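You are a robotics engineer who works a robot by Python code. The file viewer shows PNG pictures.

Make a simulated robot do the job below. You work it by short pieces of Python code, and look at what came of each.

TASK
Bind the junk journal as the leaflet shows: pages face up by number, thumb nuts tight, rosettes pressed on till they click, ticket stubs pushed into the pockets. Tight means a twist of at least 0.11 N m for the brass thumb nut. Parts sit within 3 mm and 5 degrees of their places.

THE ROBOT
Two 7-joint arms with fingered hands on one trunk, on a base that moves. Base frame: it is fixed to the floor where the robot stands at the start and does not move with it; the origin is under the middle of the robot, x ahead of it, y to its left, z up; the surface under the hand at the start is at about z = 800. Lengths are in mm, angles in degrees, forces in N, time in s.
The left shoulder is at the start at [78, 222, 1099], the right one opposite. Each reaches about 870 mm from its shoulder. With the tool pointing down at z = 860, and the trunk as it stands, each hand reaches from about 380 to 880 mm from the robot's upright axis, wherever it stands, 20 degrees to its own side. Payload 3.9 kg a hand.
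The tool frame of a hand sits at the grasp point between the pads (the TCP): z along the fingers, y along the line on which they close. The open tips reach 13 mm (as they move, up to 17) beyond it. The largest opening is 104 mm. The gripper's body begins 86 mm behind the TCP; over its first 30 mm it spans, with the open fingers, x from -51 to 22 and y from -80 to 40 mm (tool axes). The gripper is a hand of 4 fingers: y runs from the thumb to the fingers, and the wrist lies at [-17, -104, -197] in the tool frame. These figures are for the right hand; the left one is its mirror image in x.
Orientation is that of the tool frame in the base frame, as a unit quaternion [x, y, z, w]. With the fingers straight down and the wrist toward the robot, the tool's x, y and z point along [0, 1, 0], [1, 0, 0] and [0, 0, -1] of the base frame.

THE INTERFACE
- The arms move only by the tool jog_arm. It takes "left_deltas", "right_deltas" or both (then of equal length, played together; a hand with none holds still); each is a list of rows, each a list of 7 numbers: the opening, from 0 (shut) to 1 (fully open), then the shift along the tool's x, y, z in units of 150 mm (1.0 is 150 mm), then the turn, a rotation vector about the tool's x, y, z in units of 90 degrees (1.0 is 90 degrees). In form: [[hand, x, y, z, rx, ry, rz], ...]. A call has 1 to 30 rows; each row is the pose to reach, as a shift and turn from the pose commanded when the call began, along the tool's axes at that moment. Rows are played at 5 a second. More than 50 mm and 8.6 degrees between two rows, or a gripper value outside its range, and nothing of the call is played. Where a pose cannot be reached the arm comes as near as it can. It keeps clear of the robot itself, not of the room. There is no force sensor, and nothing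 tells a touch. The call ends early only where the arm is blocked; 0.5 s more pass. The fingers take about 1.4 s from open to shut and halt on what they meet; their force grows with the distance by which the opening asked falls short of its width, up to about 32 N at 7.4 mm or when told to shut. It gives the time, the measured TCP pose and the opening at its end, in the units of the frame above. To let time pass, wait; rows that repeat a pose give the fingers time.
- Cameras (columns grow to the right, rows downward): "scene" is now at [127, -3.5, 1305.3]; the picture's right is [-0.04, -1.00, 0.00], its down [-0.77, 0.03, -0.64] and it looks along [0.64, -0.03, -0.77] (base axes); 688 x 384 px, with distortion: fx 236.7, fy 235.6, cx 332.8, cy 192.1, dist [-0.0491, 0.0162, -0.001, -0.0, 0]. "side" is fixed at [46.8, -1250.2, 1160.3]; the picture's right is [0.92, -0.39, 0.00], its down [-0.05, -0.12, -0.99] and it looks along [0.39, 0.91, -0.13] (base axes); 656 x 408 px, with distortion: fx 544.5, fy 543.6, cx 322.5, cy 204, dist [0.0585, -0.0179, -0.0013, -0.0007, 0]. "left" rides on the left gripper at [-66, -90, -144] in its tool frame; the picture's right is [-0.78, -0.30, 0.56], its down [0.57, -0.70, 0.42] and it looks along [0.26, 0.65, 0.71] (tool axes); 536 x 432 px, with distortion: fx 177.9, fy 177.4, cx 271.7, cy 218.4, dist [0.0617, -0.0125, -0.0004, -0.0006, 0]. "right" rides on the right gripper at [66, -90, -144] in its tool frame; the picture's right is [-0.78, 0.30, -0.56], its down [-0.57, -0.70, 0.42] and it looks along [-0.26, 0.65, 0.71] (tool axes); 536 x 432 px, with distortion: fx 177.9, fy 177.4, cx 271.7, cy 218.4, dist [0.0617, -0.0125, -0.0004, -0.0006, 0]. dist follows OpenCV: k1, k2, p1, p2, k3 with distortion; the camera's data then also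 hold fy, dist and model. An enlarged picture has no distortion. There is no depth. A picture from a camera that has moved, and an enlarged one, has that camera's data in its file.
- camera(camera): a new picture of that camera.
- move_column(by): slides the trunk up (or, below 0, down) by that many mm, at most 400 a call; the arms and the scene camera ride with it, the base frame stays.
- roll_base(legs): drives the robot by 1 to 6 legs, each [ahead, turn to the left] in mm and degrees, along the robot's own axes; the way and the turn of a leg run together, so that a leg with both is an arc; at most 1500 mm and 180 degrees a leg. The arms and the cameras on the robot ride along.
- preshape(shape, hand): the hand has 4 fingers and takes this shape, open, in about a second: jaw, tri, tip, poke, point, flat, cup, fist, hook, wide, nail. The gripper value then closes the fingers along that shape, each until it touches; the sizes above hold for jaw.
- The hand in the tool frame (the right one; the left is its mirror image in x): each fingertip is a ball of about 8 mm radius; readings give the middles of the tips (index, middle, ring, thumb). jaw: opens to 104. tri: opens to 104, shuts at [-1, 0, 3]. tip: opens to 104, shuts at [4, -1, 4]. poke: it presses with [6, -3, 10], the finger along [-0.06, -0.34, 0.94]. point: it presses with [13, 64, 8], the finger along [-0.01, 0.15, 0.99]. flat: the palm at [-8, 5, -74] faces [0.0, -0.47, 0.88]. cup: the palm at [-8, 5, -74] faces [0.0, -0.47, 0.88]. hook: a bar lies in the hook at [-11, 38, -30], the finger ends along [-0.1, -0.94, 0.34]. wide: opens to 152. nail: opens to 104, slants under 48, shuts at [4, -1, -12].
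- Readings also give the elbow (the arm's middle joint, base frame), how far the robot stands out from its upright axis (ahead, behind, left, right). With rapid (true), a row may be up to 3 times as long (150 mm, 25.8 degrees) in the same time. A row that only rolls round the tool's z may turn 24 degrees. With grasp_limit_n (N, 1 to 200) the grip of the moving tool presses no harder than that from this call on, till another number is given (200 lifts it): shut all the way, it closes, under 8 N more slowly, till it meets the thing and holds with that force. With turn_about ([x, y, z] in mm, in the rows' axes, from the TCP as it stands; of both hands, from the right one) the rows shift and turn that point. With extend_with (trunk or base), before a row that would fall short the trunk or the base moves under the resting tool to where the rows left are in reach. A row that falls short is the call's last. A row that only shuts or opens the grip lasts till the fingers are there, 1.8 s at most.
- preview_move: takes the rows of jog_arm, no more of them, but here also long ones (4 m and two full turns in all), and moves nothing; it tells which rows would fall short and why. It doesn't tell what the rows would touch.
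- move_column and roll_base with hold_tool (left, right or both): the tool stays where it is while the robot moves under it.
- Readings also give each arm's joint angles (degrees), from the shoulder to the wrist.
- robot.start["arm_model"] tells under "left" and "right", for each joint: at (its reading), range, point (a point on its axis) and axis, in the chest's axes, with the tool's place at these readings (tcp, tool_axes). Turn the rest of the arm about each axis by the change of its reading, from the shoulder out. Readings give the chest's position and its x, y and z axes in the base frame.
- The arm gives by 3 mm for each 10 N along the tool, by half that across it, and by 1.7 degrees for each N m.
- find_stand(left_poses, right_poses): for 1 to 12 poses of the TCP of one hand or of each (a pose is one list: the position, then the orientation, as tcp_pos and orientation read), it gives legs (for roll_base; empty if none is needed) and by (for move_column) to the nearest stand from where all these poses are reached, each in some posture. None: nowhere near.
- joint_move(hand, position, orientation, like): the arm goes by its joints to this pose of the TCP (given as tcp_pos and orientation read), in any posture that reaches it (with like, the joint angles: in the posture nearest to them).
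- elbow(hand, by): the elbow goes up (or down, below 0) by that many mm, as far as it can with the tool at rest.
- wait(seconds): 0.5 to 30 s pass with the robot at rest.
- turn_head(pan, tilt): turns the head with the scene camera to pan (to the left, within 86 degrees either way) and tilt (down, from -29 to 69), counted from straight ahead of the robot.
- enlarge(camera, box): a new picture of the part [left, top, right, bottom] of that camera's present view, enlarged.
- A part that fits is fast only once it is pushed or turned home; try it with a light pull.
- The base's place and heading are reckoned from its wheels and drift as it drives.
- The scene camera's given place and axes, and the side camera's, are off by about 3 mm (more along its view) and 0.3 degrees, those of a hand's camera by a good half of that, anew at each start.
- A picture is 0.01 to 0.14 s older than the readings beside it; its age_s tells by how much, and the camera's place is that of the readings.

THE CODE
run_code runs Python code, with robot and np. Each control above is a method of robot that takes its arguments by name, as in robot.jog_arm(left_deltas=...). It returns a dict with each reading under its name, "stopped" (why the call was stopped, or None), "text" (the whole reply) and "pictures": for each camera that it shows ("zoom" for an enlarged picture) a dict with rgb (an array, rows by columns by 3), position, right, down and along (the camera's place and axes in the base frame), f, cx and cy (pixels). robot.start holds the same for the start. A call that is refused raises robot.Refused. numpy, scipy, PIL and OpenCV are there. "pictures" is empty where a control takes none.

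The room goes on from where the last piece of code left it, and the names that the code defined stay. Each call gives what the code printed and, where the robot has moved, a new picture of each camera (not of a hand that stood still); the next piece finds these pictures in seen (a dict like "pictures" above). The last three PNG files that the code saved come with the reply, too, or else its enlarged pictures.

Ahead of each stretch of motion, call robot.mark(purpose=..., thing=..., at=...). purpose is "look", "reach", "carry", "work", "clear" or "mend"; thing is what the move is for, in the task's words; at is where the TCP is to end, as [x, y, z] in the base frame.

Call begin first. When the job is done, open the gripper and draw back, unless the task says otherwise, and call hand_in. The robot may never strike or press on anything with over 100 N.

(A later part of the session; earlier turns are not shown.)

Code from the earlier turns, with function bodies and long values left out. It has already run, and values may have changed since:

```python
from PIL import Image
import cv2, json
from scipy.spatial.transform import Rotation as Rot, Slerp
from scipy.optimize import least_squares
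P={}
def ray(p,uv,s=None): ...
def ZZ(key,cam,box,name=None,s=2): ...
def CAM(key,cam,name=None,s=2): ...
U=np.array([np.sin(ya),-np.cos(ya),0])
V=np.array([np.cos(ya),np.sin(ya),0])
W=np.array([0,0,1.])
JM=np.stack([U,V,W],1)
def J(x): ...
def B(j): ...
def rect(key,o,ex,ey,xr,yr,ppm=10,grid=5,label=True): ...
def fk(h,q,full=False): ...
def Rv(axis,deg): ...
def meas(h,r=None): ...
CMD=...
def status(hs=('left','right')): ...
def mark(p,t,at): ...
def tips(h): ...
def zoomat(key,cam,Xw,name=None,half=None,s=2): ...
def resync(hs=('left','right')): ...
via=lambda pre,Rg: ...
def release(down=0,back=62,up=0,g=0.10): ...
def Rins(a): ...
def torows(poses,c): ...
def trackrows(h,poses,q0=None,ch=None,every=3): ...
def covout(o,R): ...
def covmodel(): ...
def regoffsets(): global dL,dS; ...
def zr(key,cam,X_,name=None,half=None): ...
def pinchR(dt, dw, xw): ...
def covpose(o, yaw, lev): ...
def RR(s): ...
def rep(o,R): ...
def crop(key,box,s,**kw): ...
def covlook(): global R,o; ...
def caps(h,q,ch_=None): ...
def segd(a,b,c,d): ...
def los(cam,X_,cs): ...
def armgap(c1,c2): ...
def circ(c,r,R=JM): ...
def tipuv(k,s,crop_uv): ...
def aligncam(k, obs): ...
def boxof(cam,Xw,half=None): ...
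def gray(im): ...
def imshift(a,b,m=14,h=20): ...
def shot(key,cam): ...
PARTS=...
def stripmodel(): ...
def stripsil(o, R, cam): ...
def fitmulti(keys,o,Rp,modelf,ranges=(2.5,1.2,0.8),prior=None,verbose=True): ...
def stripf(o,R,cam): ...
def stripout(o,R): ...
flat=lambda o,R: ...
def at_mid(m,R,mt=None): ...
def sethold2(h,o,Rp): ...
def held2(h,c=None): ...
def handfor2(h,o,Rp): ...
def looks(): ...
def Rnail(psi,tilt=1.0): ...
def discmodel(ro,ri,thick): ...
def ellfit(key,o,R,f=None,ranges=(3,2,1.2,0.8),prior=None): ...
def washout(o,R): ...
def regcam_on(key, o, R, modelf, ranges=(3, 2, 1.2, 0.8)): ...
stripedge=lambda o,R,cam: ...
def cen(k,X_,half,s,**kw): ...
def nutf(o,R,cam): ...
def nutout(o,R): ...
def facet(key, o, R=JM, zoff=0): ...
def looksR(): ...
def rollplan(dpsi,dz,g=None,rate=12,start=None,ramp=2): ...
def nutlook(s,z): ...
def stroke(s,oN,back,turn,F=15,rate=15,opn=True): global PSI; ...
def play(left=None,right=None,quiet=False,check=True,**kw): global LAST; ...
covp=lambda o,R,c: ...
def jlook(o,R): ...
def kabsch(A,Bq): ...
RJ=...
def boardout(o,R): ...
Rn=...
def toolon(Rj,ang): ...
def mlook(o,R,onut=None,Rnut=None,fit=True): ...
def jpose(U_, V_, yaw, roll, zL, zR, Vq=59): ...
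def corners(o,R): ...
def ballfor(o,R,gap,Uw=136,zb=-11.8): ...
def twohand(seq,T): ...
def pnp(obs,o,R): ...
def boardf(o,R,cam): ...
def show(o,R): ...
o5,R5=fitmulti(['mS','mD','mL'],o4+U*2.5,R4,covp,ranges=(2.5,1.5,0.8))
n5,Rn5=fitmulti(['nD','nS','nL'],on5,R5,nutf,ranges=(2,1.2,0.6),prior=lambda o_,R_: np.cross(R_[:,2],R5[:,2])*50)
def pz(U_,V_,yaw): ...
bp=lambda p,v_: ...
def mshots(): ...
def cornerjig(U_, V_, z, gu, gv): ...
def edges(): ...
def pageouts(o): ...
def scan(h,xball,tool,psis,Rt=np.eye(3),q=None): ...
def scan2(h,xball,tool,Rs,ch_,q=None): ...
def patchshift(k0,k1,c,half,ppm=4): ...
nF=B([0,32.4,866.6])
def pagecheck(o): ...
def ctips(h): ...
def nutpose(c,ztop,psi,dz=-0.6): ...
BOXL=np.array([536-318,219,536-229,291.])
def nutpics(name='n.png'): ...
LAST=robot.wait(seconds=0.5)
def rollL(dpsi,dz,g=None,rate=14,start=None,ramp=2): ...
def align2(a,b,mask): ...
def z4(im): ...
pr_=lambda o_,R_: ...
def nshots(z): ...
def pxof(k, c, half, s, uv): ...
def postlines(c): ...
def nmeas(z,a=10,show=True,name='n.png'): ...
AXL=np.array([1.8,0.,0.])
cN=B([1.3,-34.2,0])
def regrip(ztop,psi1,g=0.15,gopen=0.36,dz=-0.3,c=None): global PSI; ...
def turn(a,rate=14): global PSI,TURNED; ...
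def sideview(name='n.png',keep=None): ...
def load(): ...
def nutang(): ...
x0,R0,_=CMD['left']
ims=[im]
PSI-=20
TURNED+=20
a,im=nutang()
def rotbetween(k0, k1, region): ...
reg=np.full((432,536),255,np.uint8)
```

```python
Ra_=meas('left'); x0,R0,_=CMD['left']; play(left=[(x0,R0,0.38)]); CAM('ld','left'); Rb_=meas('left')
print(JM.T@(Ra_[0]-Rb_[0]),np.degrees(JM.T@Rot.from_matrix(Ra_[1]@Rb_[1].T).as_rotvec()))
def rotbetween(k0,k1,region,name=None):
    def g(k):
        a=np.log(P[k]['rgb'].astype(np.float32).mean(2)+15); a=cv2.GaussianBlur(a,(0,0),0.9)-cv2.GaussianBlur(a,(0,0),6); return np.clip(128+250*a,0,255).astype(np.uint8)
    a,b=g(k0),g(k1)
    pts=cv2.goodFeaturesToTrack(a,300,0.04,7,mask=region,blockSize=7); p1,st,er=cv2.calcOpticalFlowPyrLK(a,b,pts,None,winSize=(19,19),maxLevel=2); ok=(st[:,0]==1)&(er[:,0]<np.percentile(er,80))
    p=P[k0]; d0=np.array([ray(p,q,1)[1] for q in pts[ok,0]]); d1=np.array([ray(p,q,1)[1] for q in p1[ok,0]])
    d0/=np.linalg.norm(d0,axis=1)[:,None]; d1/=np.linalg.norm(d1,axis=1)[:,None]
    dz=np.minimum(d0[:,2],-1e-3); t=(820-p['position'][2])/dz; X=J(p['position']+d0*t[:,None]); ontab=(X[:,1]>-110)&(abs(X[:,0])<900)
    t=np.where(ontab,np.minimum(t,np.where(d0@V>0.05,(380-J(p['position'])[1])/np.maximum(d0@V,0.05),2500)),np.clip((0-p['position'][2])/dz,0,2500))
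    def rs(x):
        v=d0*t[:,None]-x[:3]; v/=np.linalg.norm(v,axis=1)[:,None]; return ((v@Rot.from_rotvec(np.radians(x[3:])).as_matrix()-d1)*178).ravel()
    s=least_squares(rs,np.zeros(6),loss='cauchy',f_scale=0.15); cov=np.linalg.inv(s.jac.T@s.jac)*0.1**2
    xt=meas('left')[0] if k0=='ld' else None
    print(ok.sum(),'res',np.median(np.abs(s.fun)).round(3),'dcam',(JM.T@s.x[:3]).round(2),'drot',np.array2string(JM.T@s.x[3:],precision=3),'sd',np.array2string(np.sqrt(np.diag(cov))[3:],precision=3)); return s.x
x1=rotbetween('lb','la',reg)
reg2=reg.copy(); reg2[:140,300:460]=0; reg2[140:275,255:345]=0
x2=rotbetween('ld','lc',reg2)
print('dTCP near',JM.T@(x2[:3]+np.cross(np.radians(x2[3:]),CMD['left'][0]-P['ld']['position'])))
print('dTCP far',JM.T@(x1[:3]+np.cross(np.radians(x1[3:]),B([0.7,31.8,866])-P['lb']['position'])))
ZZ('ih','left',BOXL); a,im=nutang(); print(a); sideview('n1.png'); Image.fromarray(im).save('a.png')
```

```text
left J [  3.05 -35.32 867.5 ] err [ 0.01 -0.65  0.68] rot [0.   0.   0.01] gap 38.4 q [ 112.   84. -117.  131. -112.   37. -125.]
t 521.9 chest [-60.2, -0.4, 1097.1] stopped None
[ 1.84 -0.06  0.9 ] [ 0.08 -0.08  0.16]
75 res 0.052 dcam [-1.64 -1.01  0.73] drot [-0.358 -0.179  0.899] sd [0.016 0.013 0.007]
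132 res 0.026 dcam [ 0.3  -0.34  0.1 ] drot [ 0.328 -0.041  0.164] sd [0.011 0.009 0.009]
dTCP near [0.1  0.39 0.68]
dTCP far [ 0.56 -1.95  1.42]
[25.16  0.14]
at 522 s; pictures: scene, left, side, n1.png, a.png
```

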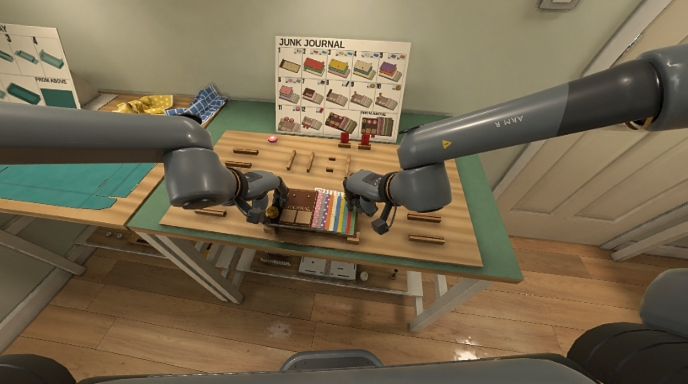

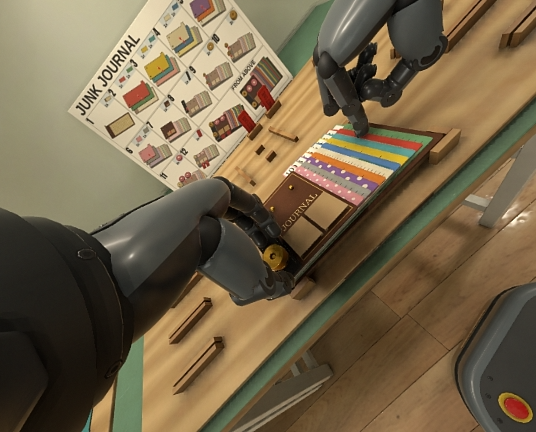

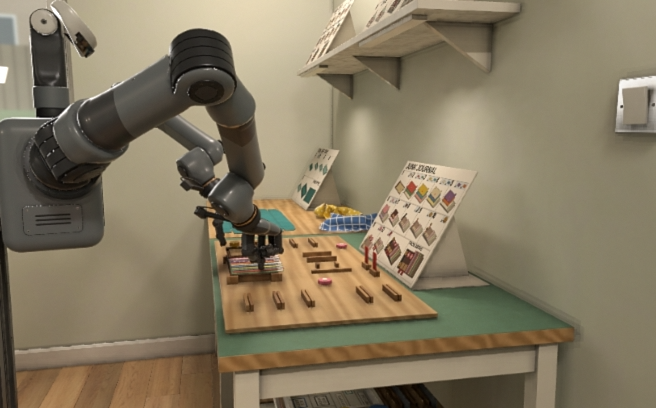

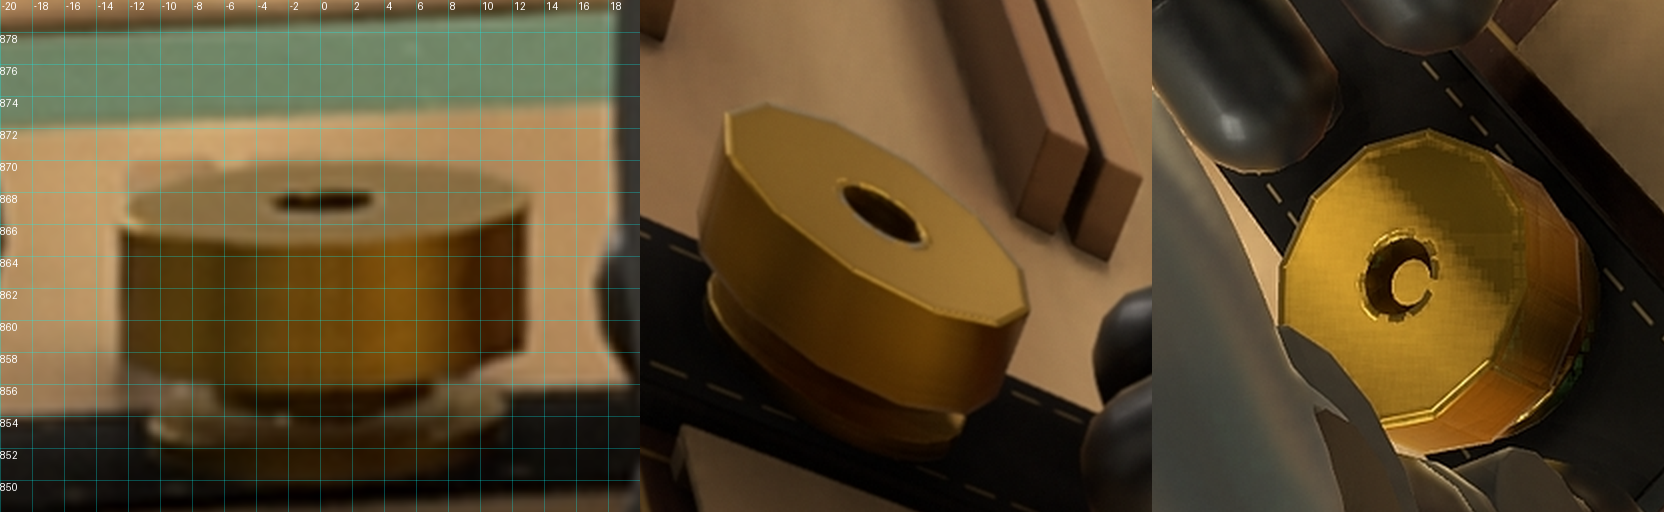

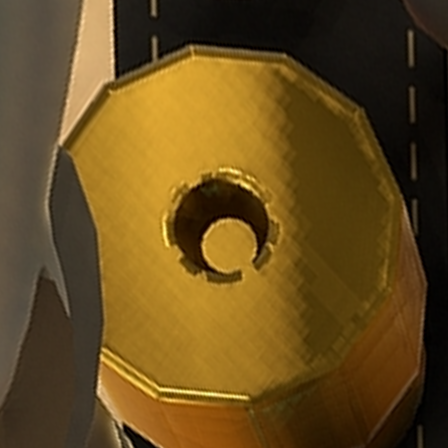

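```python
x0,R0,_=CMD['left']; xg_,Rg_=nutpose(cN,867.3,44.4,-0.9)
pl=rollL(44.4-PSI,0,rate=23.3,ramp=1); d=xg_-pl[-1][0]; pl=[(x+d*min(1,(i+1)/3),R,g_) for i,(x,R,g_) in enumerate(pl)]
play(left=pl,quiet=True); PSI=44.4
play(left=[(xg_,Rg_,0.085)],grasp_limit_n=32,quiet=True); print(LAST['left_finger_gap'],LAST['left_fingertips'],load())
play(left=[(xg_,Rg_,0.085)]*2+rollL(-25,0,rate=10,ramp=1,g=0.085)); PSI-=25
print(PSI,load(),LAST['left_finger_gap'],LAST['left_fingertips']); ZZ('ih','left',BOXL); a,im=nutang(); print(a); Image.fromarray(im).save('a.png'); CAM('lc','left')
```

```text
15.7 [[-8.3, 17.7, 4.0], [11.5, 17.0, 3.7], [29.9, -6.5, -55.6], [-0.5, -19.2, 4.7]] (-0.5, np.float64(-0.19518172713462525))
left J [  0.6  -35.28 868.5 ] err [-2.26 -1.99  2.1 ] rot [-0.01  0.26  0.23] gap 14.2 q [ 111.   66. -108.  130. -116.   72.  -69.]
t 526.1 chest [-60.7, 0.6, 1099.4] stopped None
19.4 (-7.0, np.float64(0.23092100771520124)) 14.2 [[-7.6, 18.9, 4.6], [10.8, 15.6, 4.7], [30.3, -6.0, -64.5], [-7.0, -18.3, 3.7]]
[9.02 0.19]
at 526 s; pictures: scene, left, side, a.png
```

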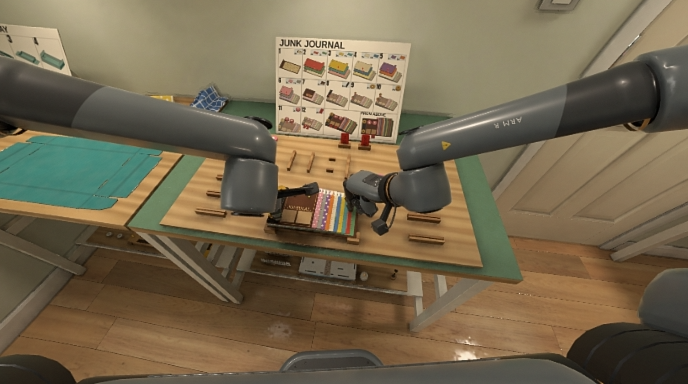

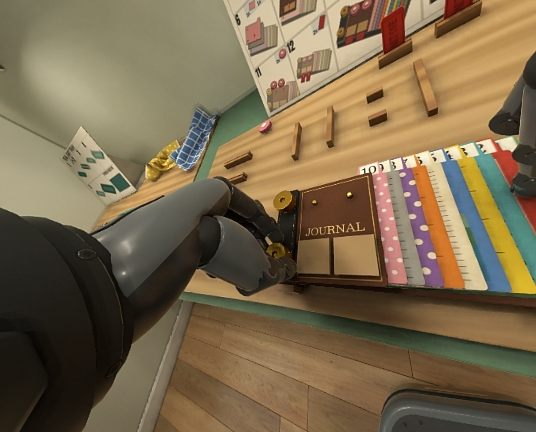

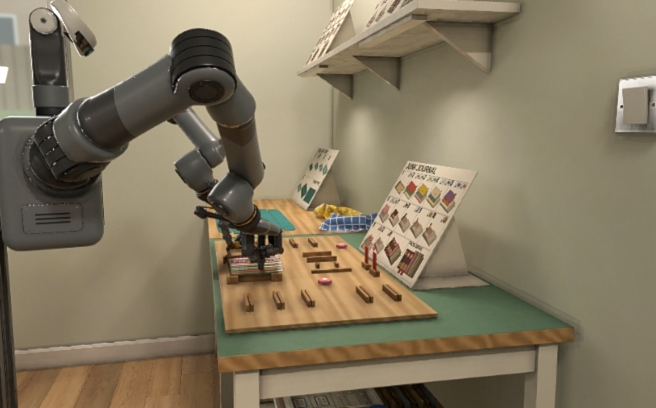

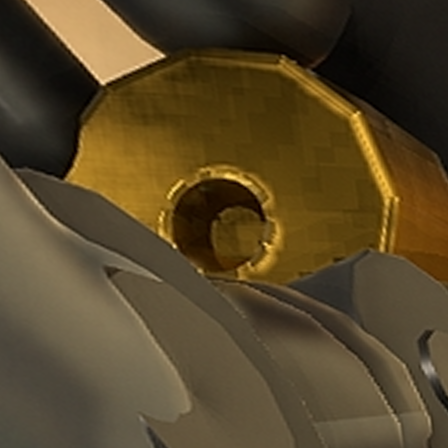

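```python
play(left=rollL(-20,0,rate=10,ramp=1)); PSI-=20
print(PSI,load(),LAST['left_finger_gap'],LAST['left_fingertips']); ZZ('ih','left',BOXL); a,im=nutang(); print(a); Image.fromarray(im).save('a.png'); CAM('lc','left')
```

```text
left J [  0.2  -35.36 867.7 ] err [-2.87 -1.48  1.3 ] rot [0.35 0.31 0.28] gap 13.7 q [ 111.   75. -111.  133. -121.   58.  -88.]
t 527.2 chest [-60.4, 0.9, 1099.4] stopped None
-0.6000000000000014 (-10.1, np.float64(0.27583647506455017)) 13.7 [[-7.8, 17.5, 5.0], [11.3, 15.2, 4.1], [29.6, -5.2, -65.8], [-10.1, -16.8, 3.2]]
[22.4   0.31]
at 527 s; pictures: scene, left, side, a.png
```

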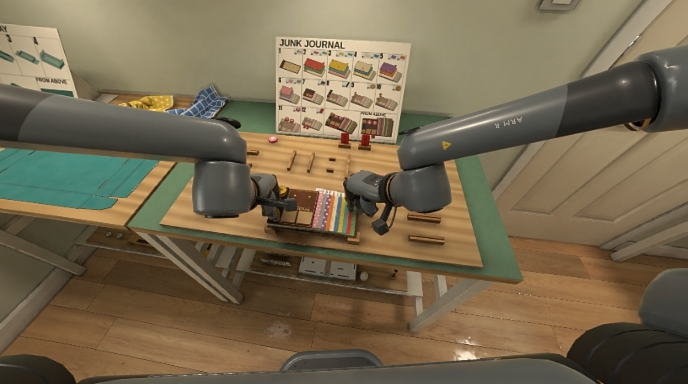

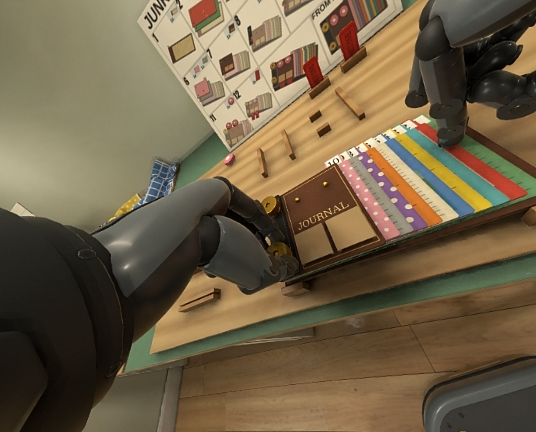

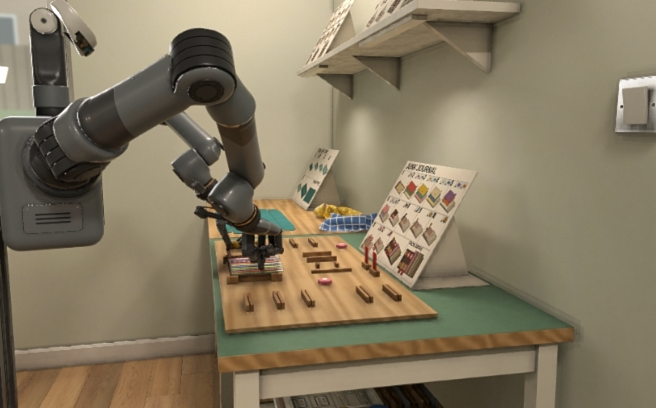

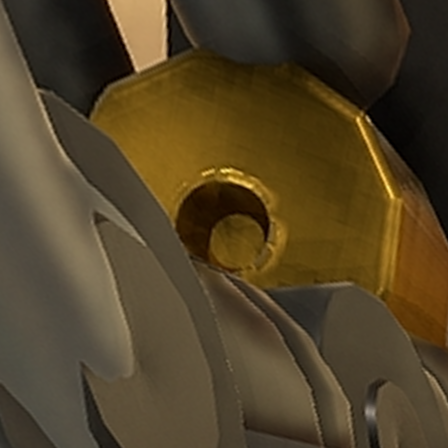

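```python
play(left=rollL(-15,0,rate=10,ramp=1)); PSI-=15
print(PSI,load(),LAST['left_finger_gap'],LAST['left_fingertips']); CAM('lc','left'); Ra_=meas('left')
x0,R0,_=CMD['left']; mark('clear','second thumb nut',x0); play(left=[(x0,R0,0.38)]); CAM('ld','left'); Rb_=meas('left')
print(JM.T@(Ra_[0]-Rb_[0]),np.degrees(JM.T@Rot.from_matrix(Ra_[1]@Rb_[1].T).as_rotvec()))
reg2=reg.copy(); reg2[:160,350:536]=0; reg2[160:280,255:345]=0
x2=rotbetween('ld','lc',reg2); print('dTCP near',JM.T@(x2[:3]+np.cross(np.radians(x2[3:]),CMD['left'][0]-P['ld']['position'])))
ZZ('ih','left',BOXL); a,im=nutang(); print(a); sideview('n1.png')
# wrist axes for a joint-compliance cross-check
for q in ([101,38,-108,73,-65,104,-3],LAST['left_joint angles']):
    x,R,ps,ax=fk('left',q,True); print([(np.round(JM.T@a_,2),np.round(JM.T@np.cross(a_,x-p_))) for a_,p_ in zip(ax[4:],ps[4:])])
```

```text
left J [  3.29 -34.46 867.  ] err [ 0.2  -0.11  0.6 ] rot [0.32 0.18 0.39] gap 14.6 q [ 111.   80. -113.  133. -119.   46. -107.]
t 528.3 chest [-60.2, 0.2, 1099.3] stopped None
-15.600000000000001 (-7.6, np.float64(0.39463944717925814)) 14.6 [[-7.8, 16.4, 4.5], [11.3, 15.2, 4.1], [29.7, -6.3, -59.5], [-7.6, -16.9, 3.8]]
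left J [  3.56 -34.82 867.  ] err [ 0.47 -0.47  0.6 ] rot [0.4  0.1  0.16] gap 36.9 q [ 111.   81. -113.  133. -119.   46. -107.]
t 529.5 chest [-60.5, 0.1, 1099.4] stopped None
[-0.27  0.36  0.  ] [-0.08  0.08  0.23]
143 res 0.015 dcam [-0.82  0.43 -0.26] drot [0.03  0.047 0.1  ] sd [0.013 0.009 0.013]
dTCP near [-1.11  0.4  -0.16]
[25.15  0.17]
[(array([-0.53, -0.75,  0.39]), array([ 192., -115.,   39.])), (array([-0.81,  0.58,  0.02]), array([-113., -162.,  104.])), (array([0.36, 0.48, 0.8 ]), array([-36.,  11.,  10.]))]
[(array([-0.73, -0.53,  0.43]), array([  99., -153.,  -21.])), (array([-0.23,  0.78,  0.58]), array([-214.,  -30.,  -42.])), (array([-0.05, -0.6 ,  0.8 ]), array([36., 11., 10.]))]
at 530 s; pictures: scene, left, side, n1.png
```

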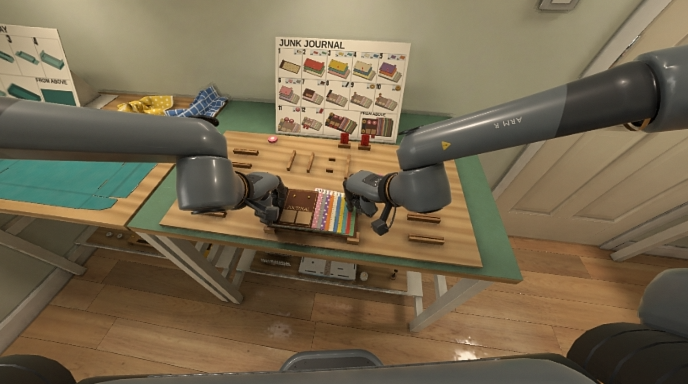

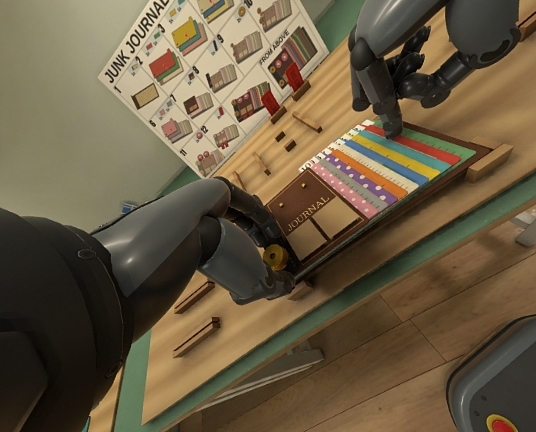

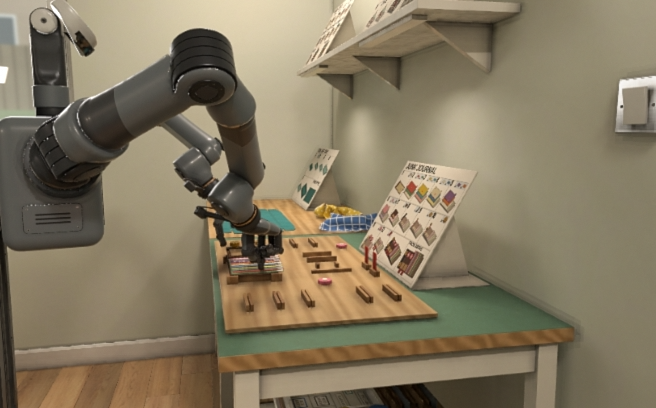

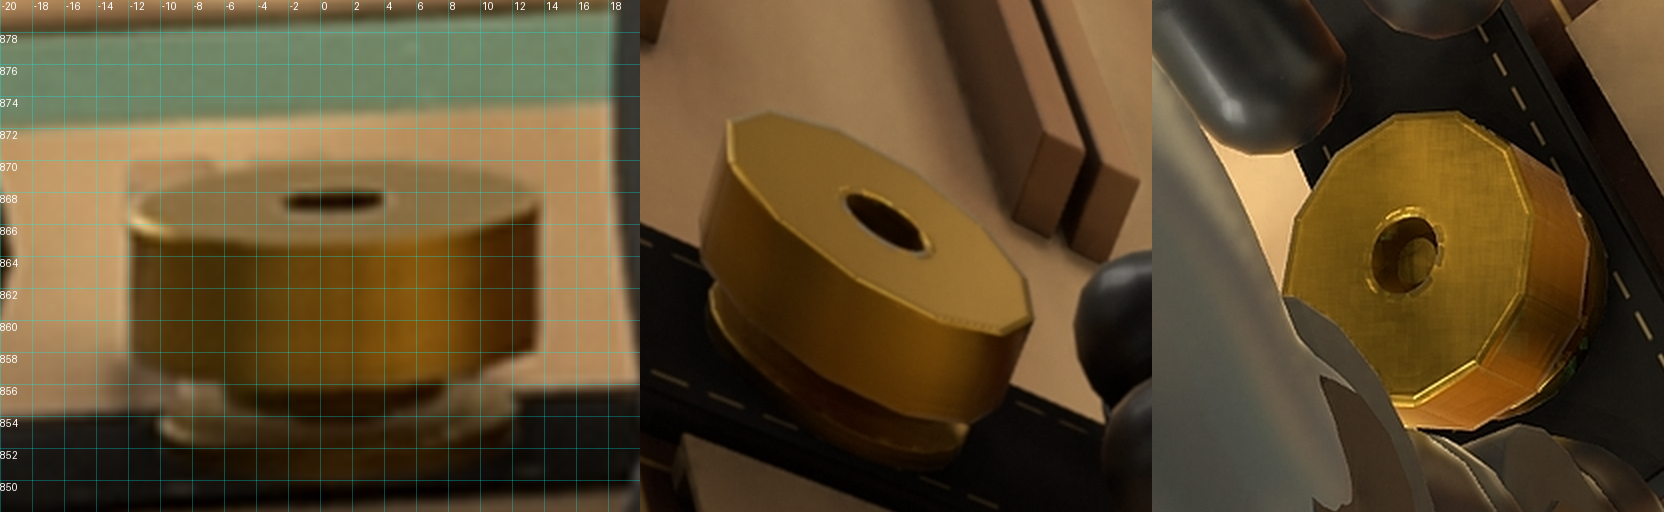

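```python
ang=lambda Rn_,Rj: np.degrees(np.arctan2((Rj.T@Rn_)[1,0],(Rj.T@Rn_)[0,0]))%30
print('381s',ang(Rn,RJ),'402s',ang(Rn5,R5),'(cover is +0.7 off the board)')
zr('fS','scene',[nF]); zoomat('fL','left',[nF]); zoomat('fR','right',[nF])
for k in ('fS','fL','fR'):
    pr_=lambda o_,R_: np.r_[R_[:2,2]*100,(J(o_)[2]-867.2)*5]
    o_,R_=fitmulti([k],B([0.7,31.8,867.2]),Rv(W,28)@JM,nutf,ranges=(3,1.5,1.0,0.6),prior=pr_); print(k,J(o_),ang(R_,JM),facet(k,o_))
    P[k]['o']=o_
Image.fromarray(np.hstack([rect(k,P[k]['o'],U,V,(-16,16),(-16,16),ppm=14,grid=0) for k in ('fS','fL','fR')])).save('a.png')
print(robot.start['text'][:200] if 'text' in robot.start else '')
zoomat('lf','left',[B([-50,350,830]),B([300,420,1030])],'l.png')
```

```text
381s 0.12114880047307963 402s 1.6795525628517383 (cover is +0.7 off the board)
 fit [('fS', 15, 0.1)]
fS [  1.58  31.42 867.2 ] 29.276815382156038 (np.float64(1.3964362822900522), np.float64(0.49697290076271394), np.int64(95))
 fit [('fL', 23, 0.29)]
fL [  1.57  31.26 867.2 ] 8.772728461993587 (np.float64(1.3410712749246017), np.float64(0.2863974052008873), np.int64(76))
 fit [('fR', 53, 0.09)]
fR [  1.9   30.24 867.21] 2.160828651535077 (np.float64(0.9792304037570201), np.float64(0.16358374126497274), np.int64(115))
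clock: 0.0
left_tcp_pos: [448.2, 234.6, 1022.4]
left_orientation: [0.707, 0.707, 0.0, 0.0]
left_finger_gap: 103.7
left_shape: jaw
left_fingertips: [[-11.6, 58.9, 2.8], [10.7, 59.9, 4.0], [35.1, 60.3,
at 530 s; pictures: a.png, l.png
```

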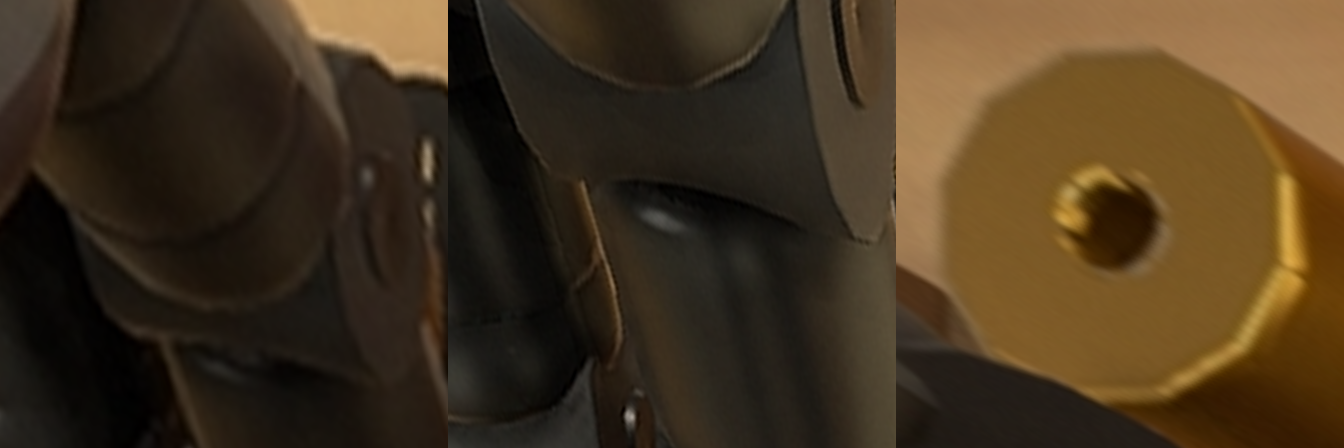

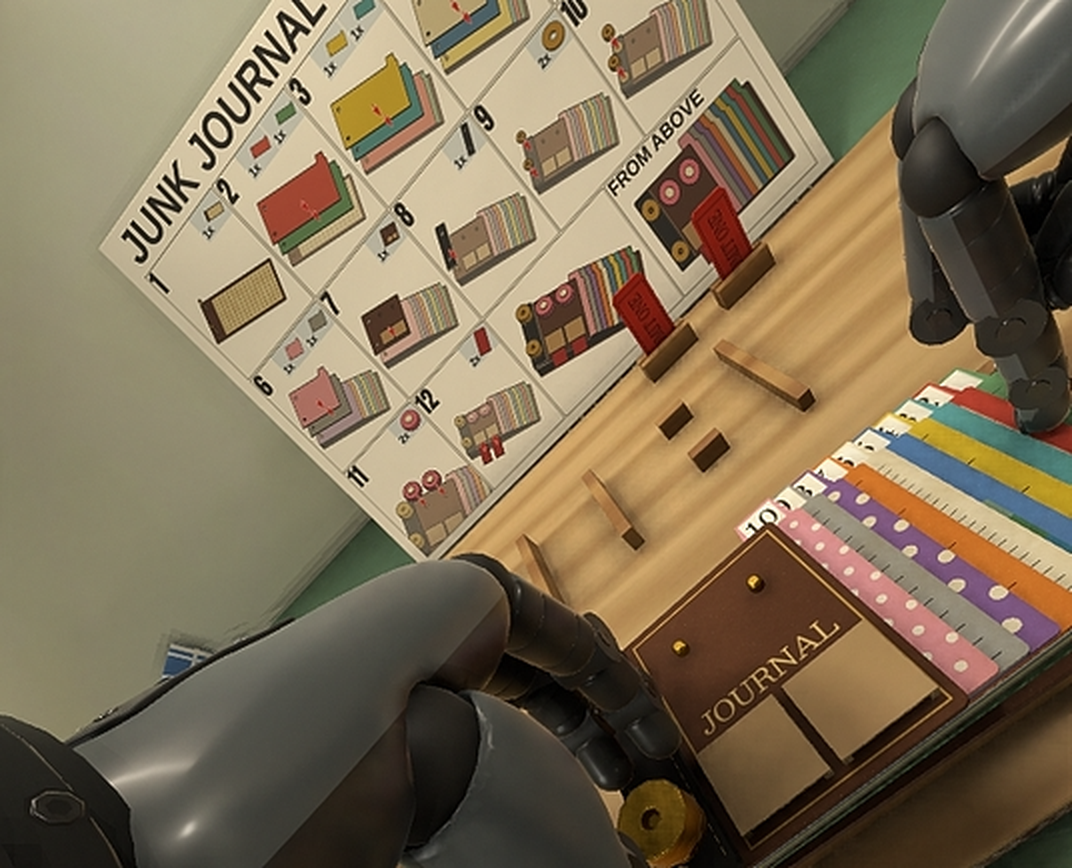

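```python
status()
print(tips('left'))
```

```text
left J [  3.56 -34.82 867.  ] err [ 0.47 -0.47  0.6 ] rot [0.4  0.1  0.16] gap 36.9 q [ 111.   81. -113.  133. -119.   46. -107.]
right J [183.66  19.59 843.5 ] err [ 1.17 -0.52  1.86] rot [ 0.26 -0.12 -0.28] gap 0.0 q [ 113.   70. -121.  128. -137.   26. -103.]
t 529.5 chest [-60.5, 0.1, 1099.4] stopped None
[[407.03 103.62 862.86]
 [412.39 123.4  863.11]
 [383.42 150.35 920.92]
 [356.39 126.52 863.81]]
at 530 s; pictures: none, as the robot has not moved
```

```python
CAM('s0','scene','s0.png',2); CAM('l0','left','l0.png',2); CAM('d0','side','d0.png',2)
```

```text
at 530 s; pictures: s0.png, l0.png, d0.png
```

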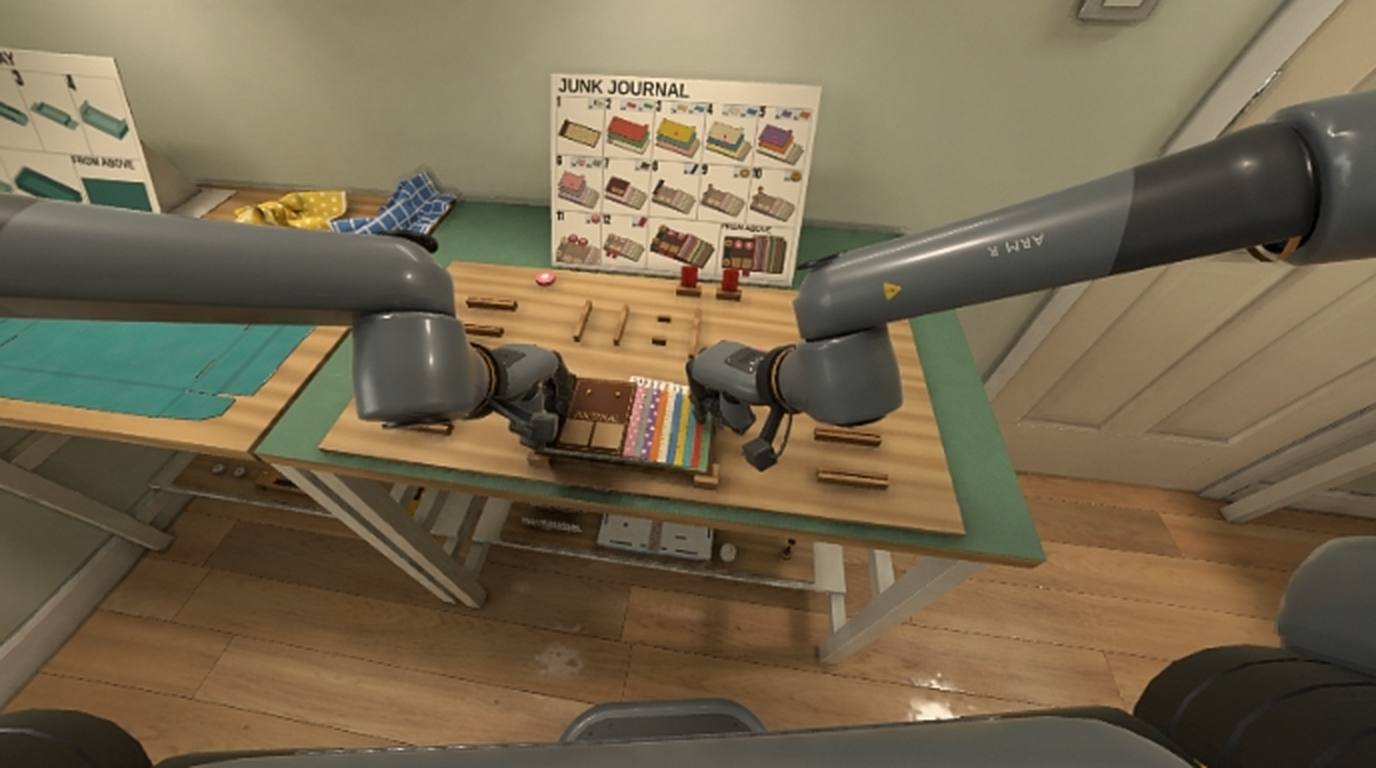

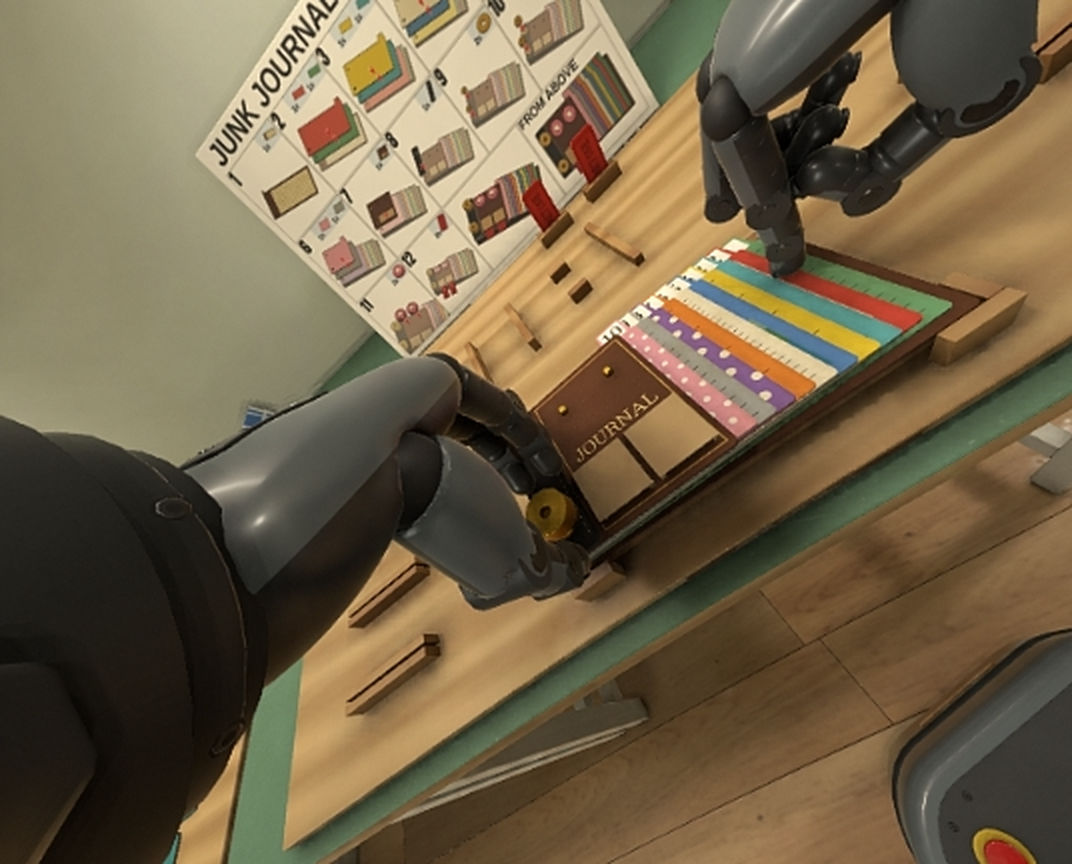

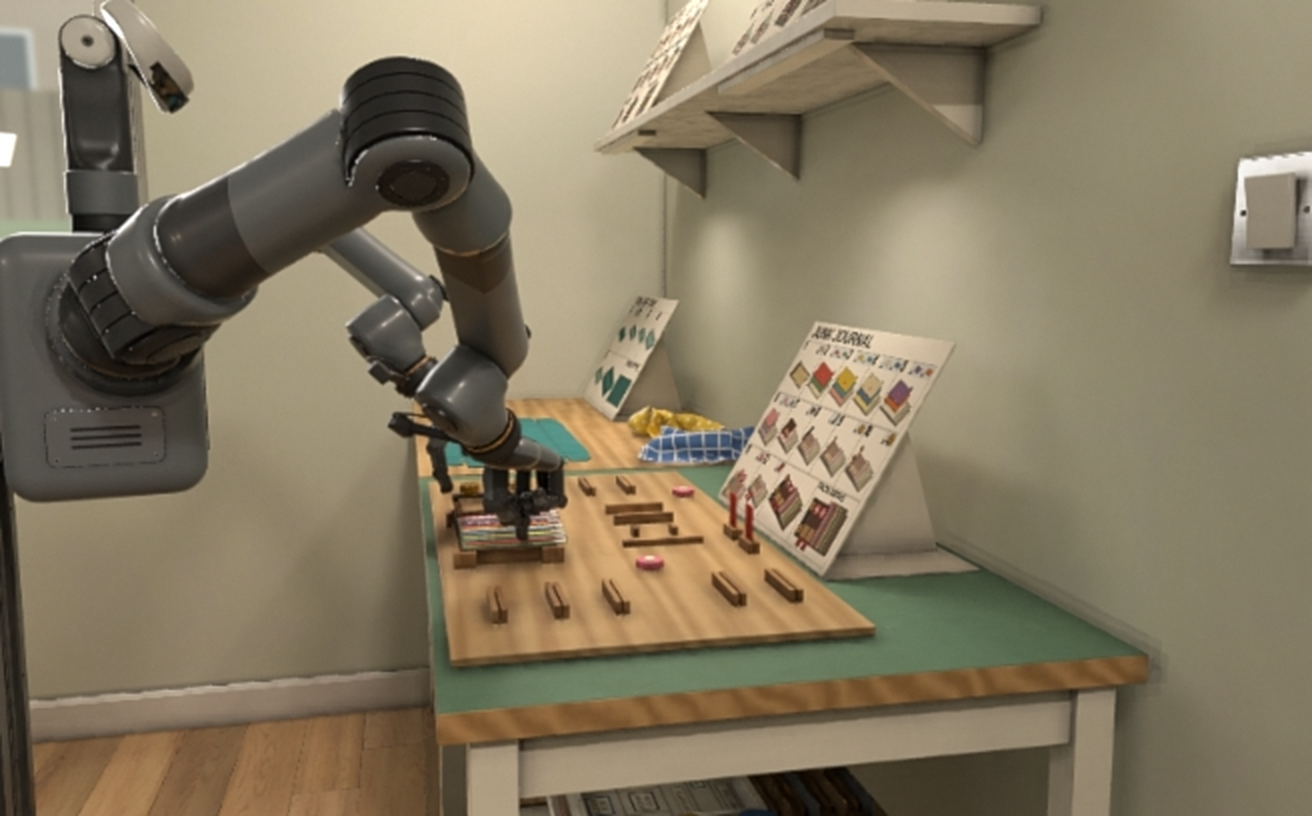

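```python
AXL0=AXL.copy(); AXL=np.array([1.8,-1.0,0.0]); print(AXL0, J(cN))
mark('work','near thumb nut',nutpose(cN,867.0,0)[0])
x0,R0,g0=CMD['left']
xg_,Rg_=nutpose(cN,867.0,150,-0.6)
pl=rollL(150-PSI,0,rate=23.3,ramp=1); d=xg_-pl[-1][0]; print(JM.T@d)
pl=[(x+d*min(1,(i+1)/5),R,g_) for i,(x,R,g_) in enumerate(pl)]
play(left=pl,quiet=True); PSI=150
play(left=[(pl[-1][0],pl[-1][1],0.125)],grasp_limit_n=20); print('grip',LAST['left_finger_gap'],LAST['left_fingertips'])
CAM('la','left')
play(left=rollL(-90,0,rate=14)); PSI-=90; print(LAST['left_finger_gap'],LAST['left_fingertips'],load())
ZZ('ih','left',BOXL,'ih.png')
```

```text
[1.8 0.  0. ] [  1.3 -34.2   0. ]
[0.08 1.   0.  ]
left J [ -0.84 -35.25 867.6 ] err [-0.11 -0.7   1.2 ] rot [ 0.17  0.15 -0.25] gap 17.8 q [  96.   49. -102.   88.  -61.  102.   21.]
t 533.1 chest [-61.1, 0.4, 1097.6] stopped None
grip 17.8 [[-8.7, 16.6, 4.1], [11.4, 16.9, 4.3], [29.8, -7.4, -54.6], [-0.4, -19.3, 3.0]]
left J [  0.65 -35.58 866.  ] err [-0.29 -3.41 -0.4 ] rot [-0.21  0.25  0.68] gap 15.9 q [ 107.   53. -104.  116. -100.   92.  -38.]
t 535.4 chest [-60.6, -0.2, 1097.8] stopped None
15.9 [[-7.5, 18.0, 4.4], [10.4, 11.9, 2.6], [30.3, -7.2, -57.0], [-13.4, -17.2, 2.5]] (-13.4, np.float64(0.6762578708076079))
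at 535 s; pictures: scene, left, side, ih.png
```

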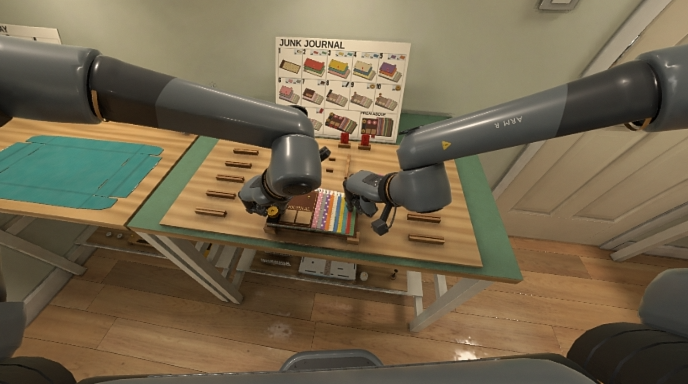

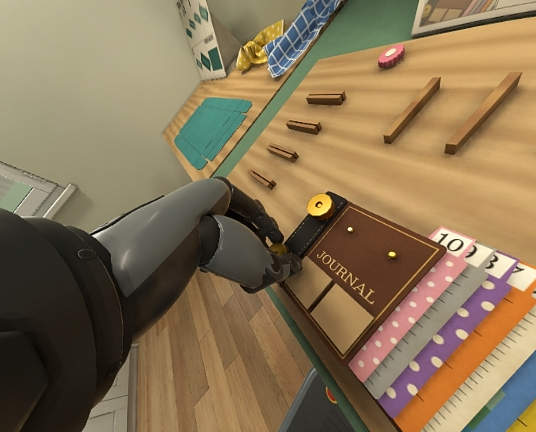

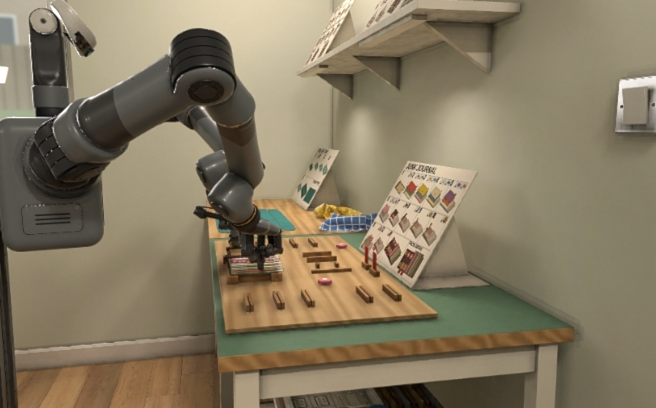

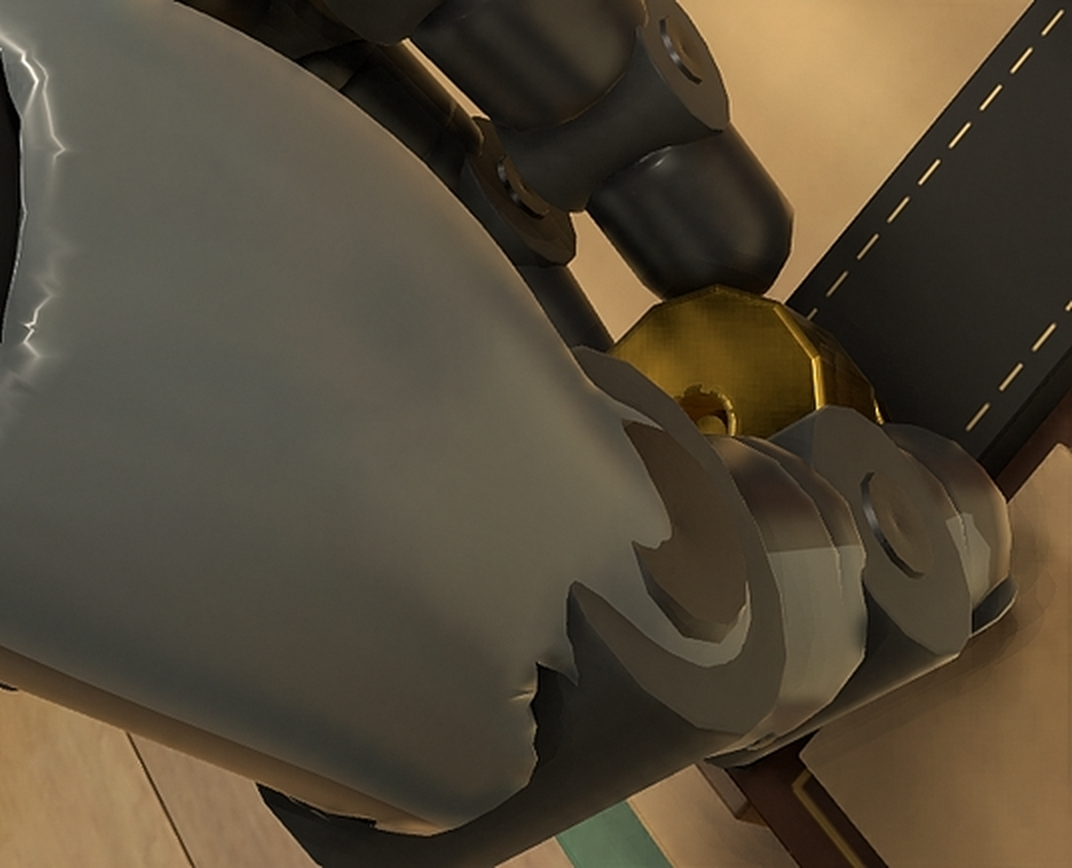

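```python
CAM('lc','left'); m0=meas('left')
x0,R0,g0=CMD['left']
play(left=[(x0,R0,0.40)]); CAM('ld','left','ld.png')
m1=meas('left')
print('spring',JM.T@(m0[0]-m1[0]),np.degrees(JM.T@Rot.from_matrix(m0[1]@m1[1].T).as_rotvec()))
rotbetween('ld','lc',reg2)
Image.fromarray(np.hstack([P['ld']['rgb'],np.where(reg2[...,None]>0,P['lc']['rgb'],P['lc']['rgb']//3)])).save('m.png')
```

```text
left J [  0.43 -33.89 868.  ] err [-0.52 -1.72  1.6 ] rot [ 0.02  0.23 -0.27] gap 39.3 q [ 107.   53. -104.  116. -100.   92.  -39.]
t 536.5 chest [-60.1, -0.4, 1097.8] stopped None
spring [ 0.22 -1.69 -2.  ] [-0.23  0.02  0.95]
125 res 0.03 dcam [-2.11  0.04 -0.43] drot [-0.221  0.014  0.83 ] sd [0.023 0.031 0.006]
at 537 s; pictures: scene, left, side, ld.png, m.png
```

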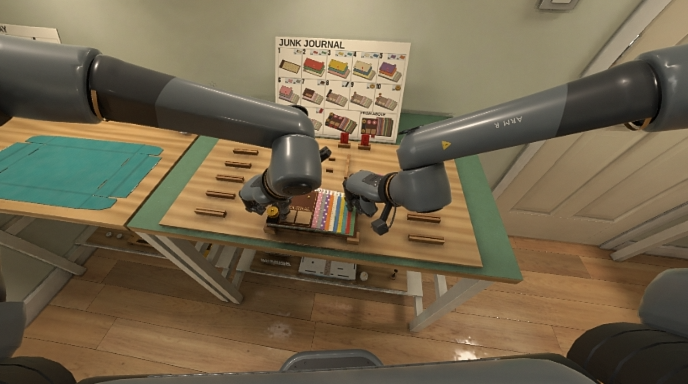

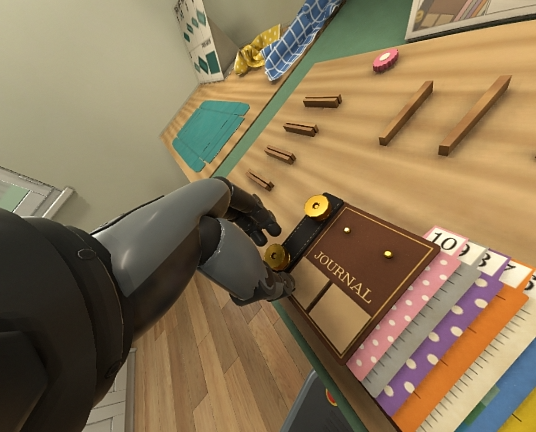

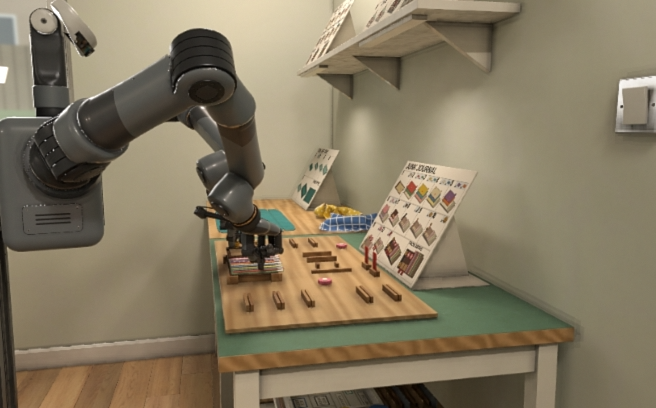

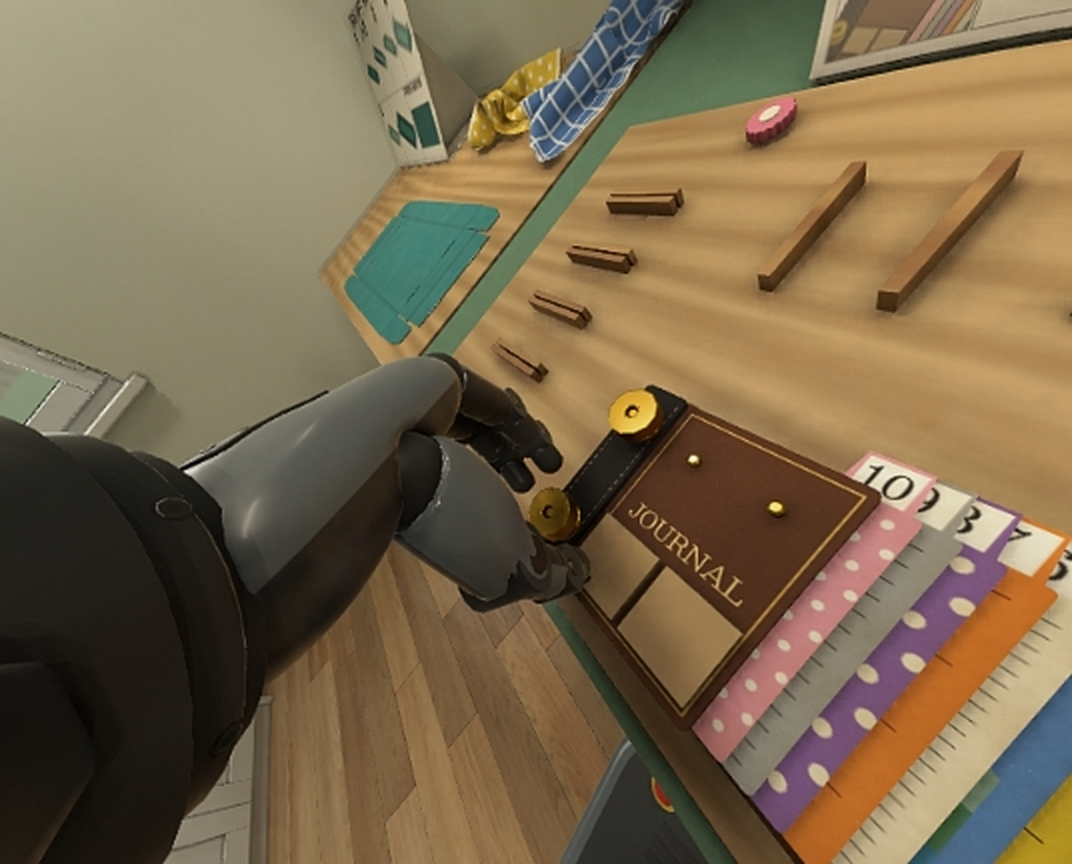

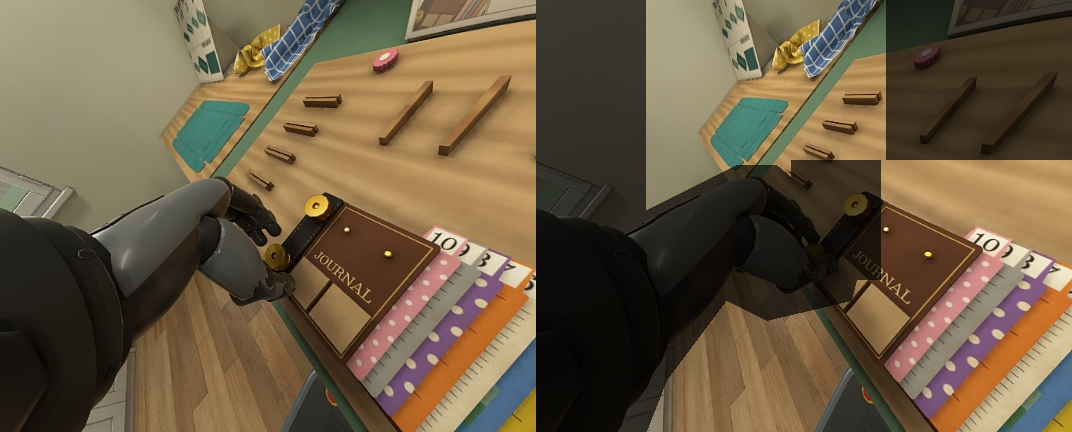

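```python
AXL=AXL0.copy()
ZZ('ih','left',BOXL); print(nutang()[0])
print({k:J(v) if np.ndim(v)==1 else v for k,v in PARTS.items()})
rL=B([-111.1,285,820]); rR=B([248,153.1,820])
zoomat('rLl','left',rL); zoomat('rLs','scene',rL); zoomat('rLd','side',rL); zoomat('rRd','side',rR)
ims=[cen(k,X_,200,2) for k,X_ in (('rLl',rL),('rLs',rL),('rLd',rL),('rRd',rR))]
Image.fromarray(np.hstack(ims)).save('a.png')
st=[B([33.7,31,850]),B([71,31,850])]
zoomat('stl','left',st,'stl.png')
ZZ('lf','scene',[276,100,400,142],'lf.png')
```

```text
[24.32  0.14]
{'w1': array([-200.56,   65.07,  812.76]), 'w2': array([-193.04,  300.93,  813.26]), 'nA': array([-44.44, -14.41, 823.78]), 'nB': array([-32.93, 115.72, 824.01]), 'rR': array([247.96, 153.12, 824.44]), 'rL': array([-111.08,  284.98,  824.12])}
at 537 s; pictures: a.png, stl.png, lf.png
```

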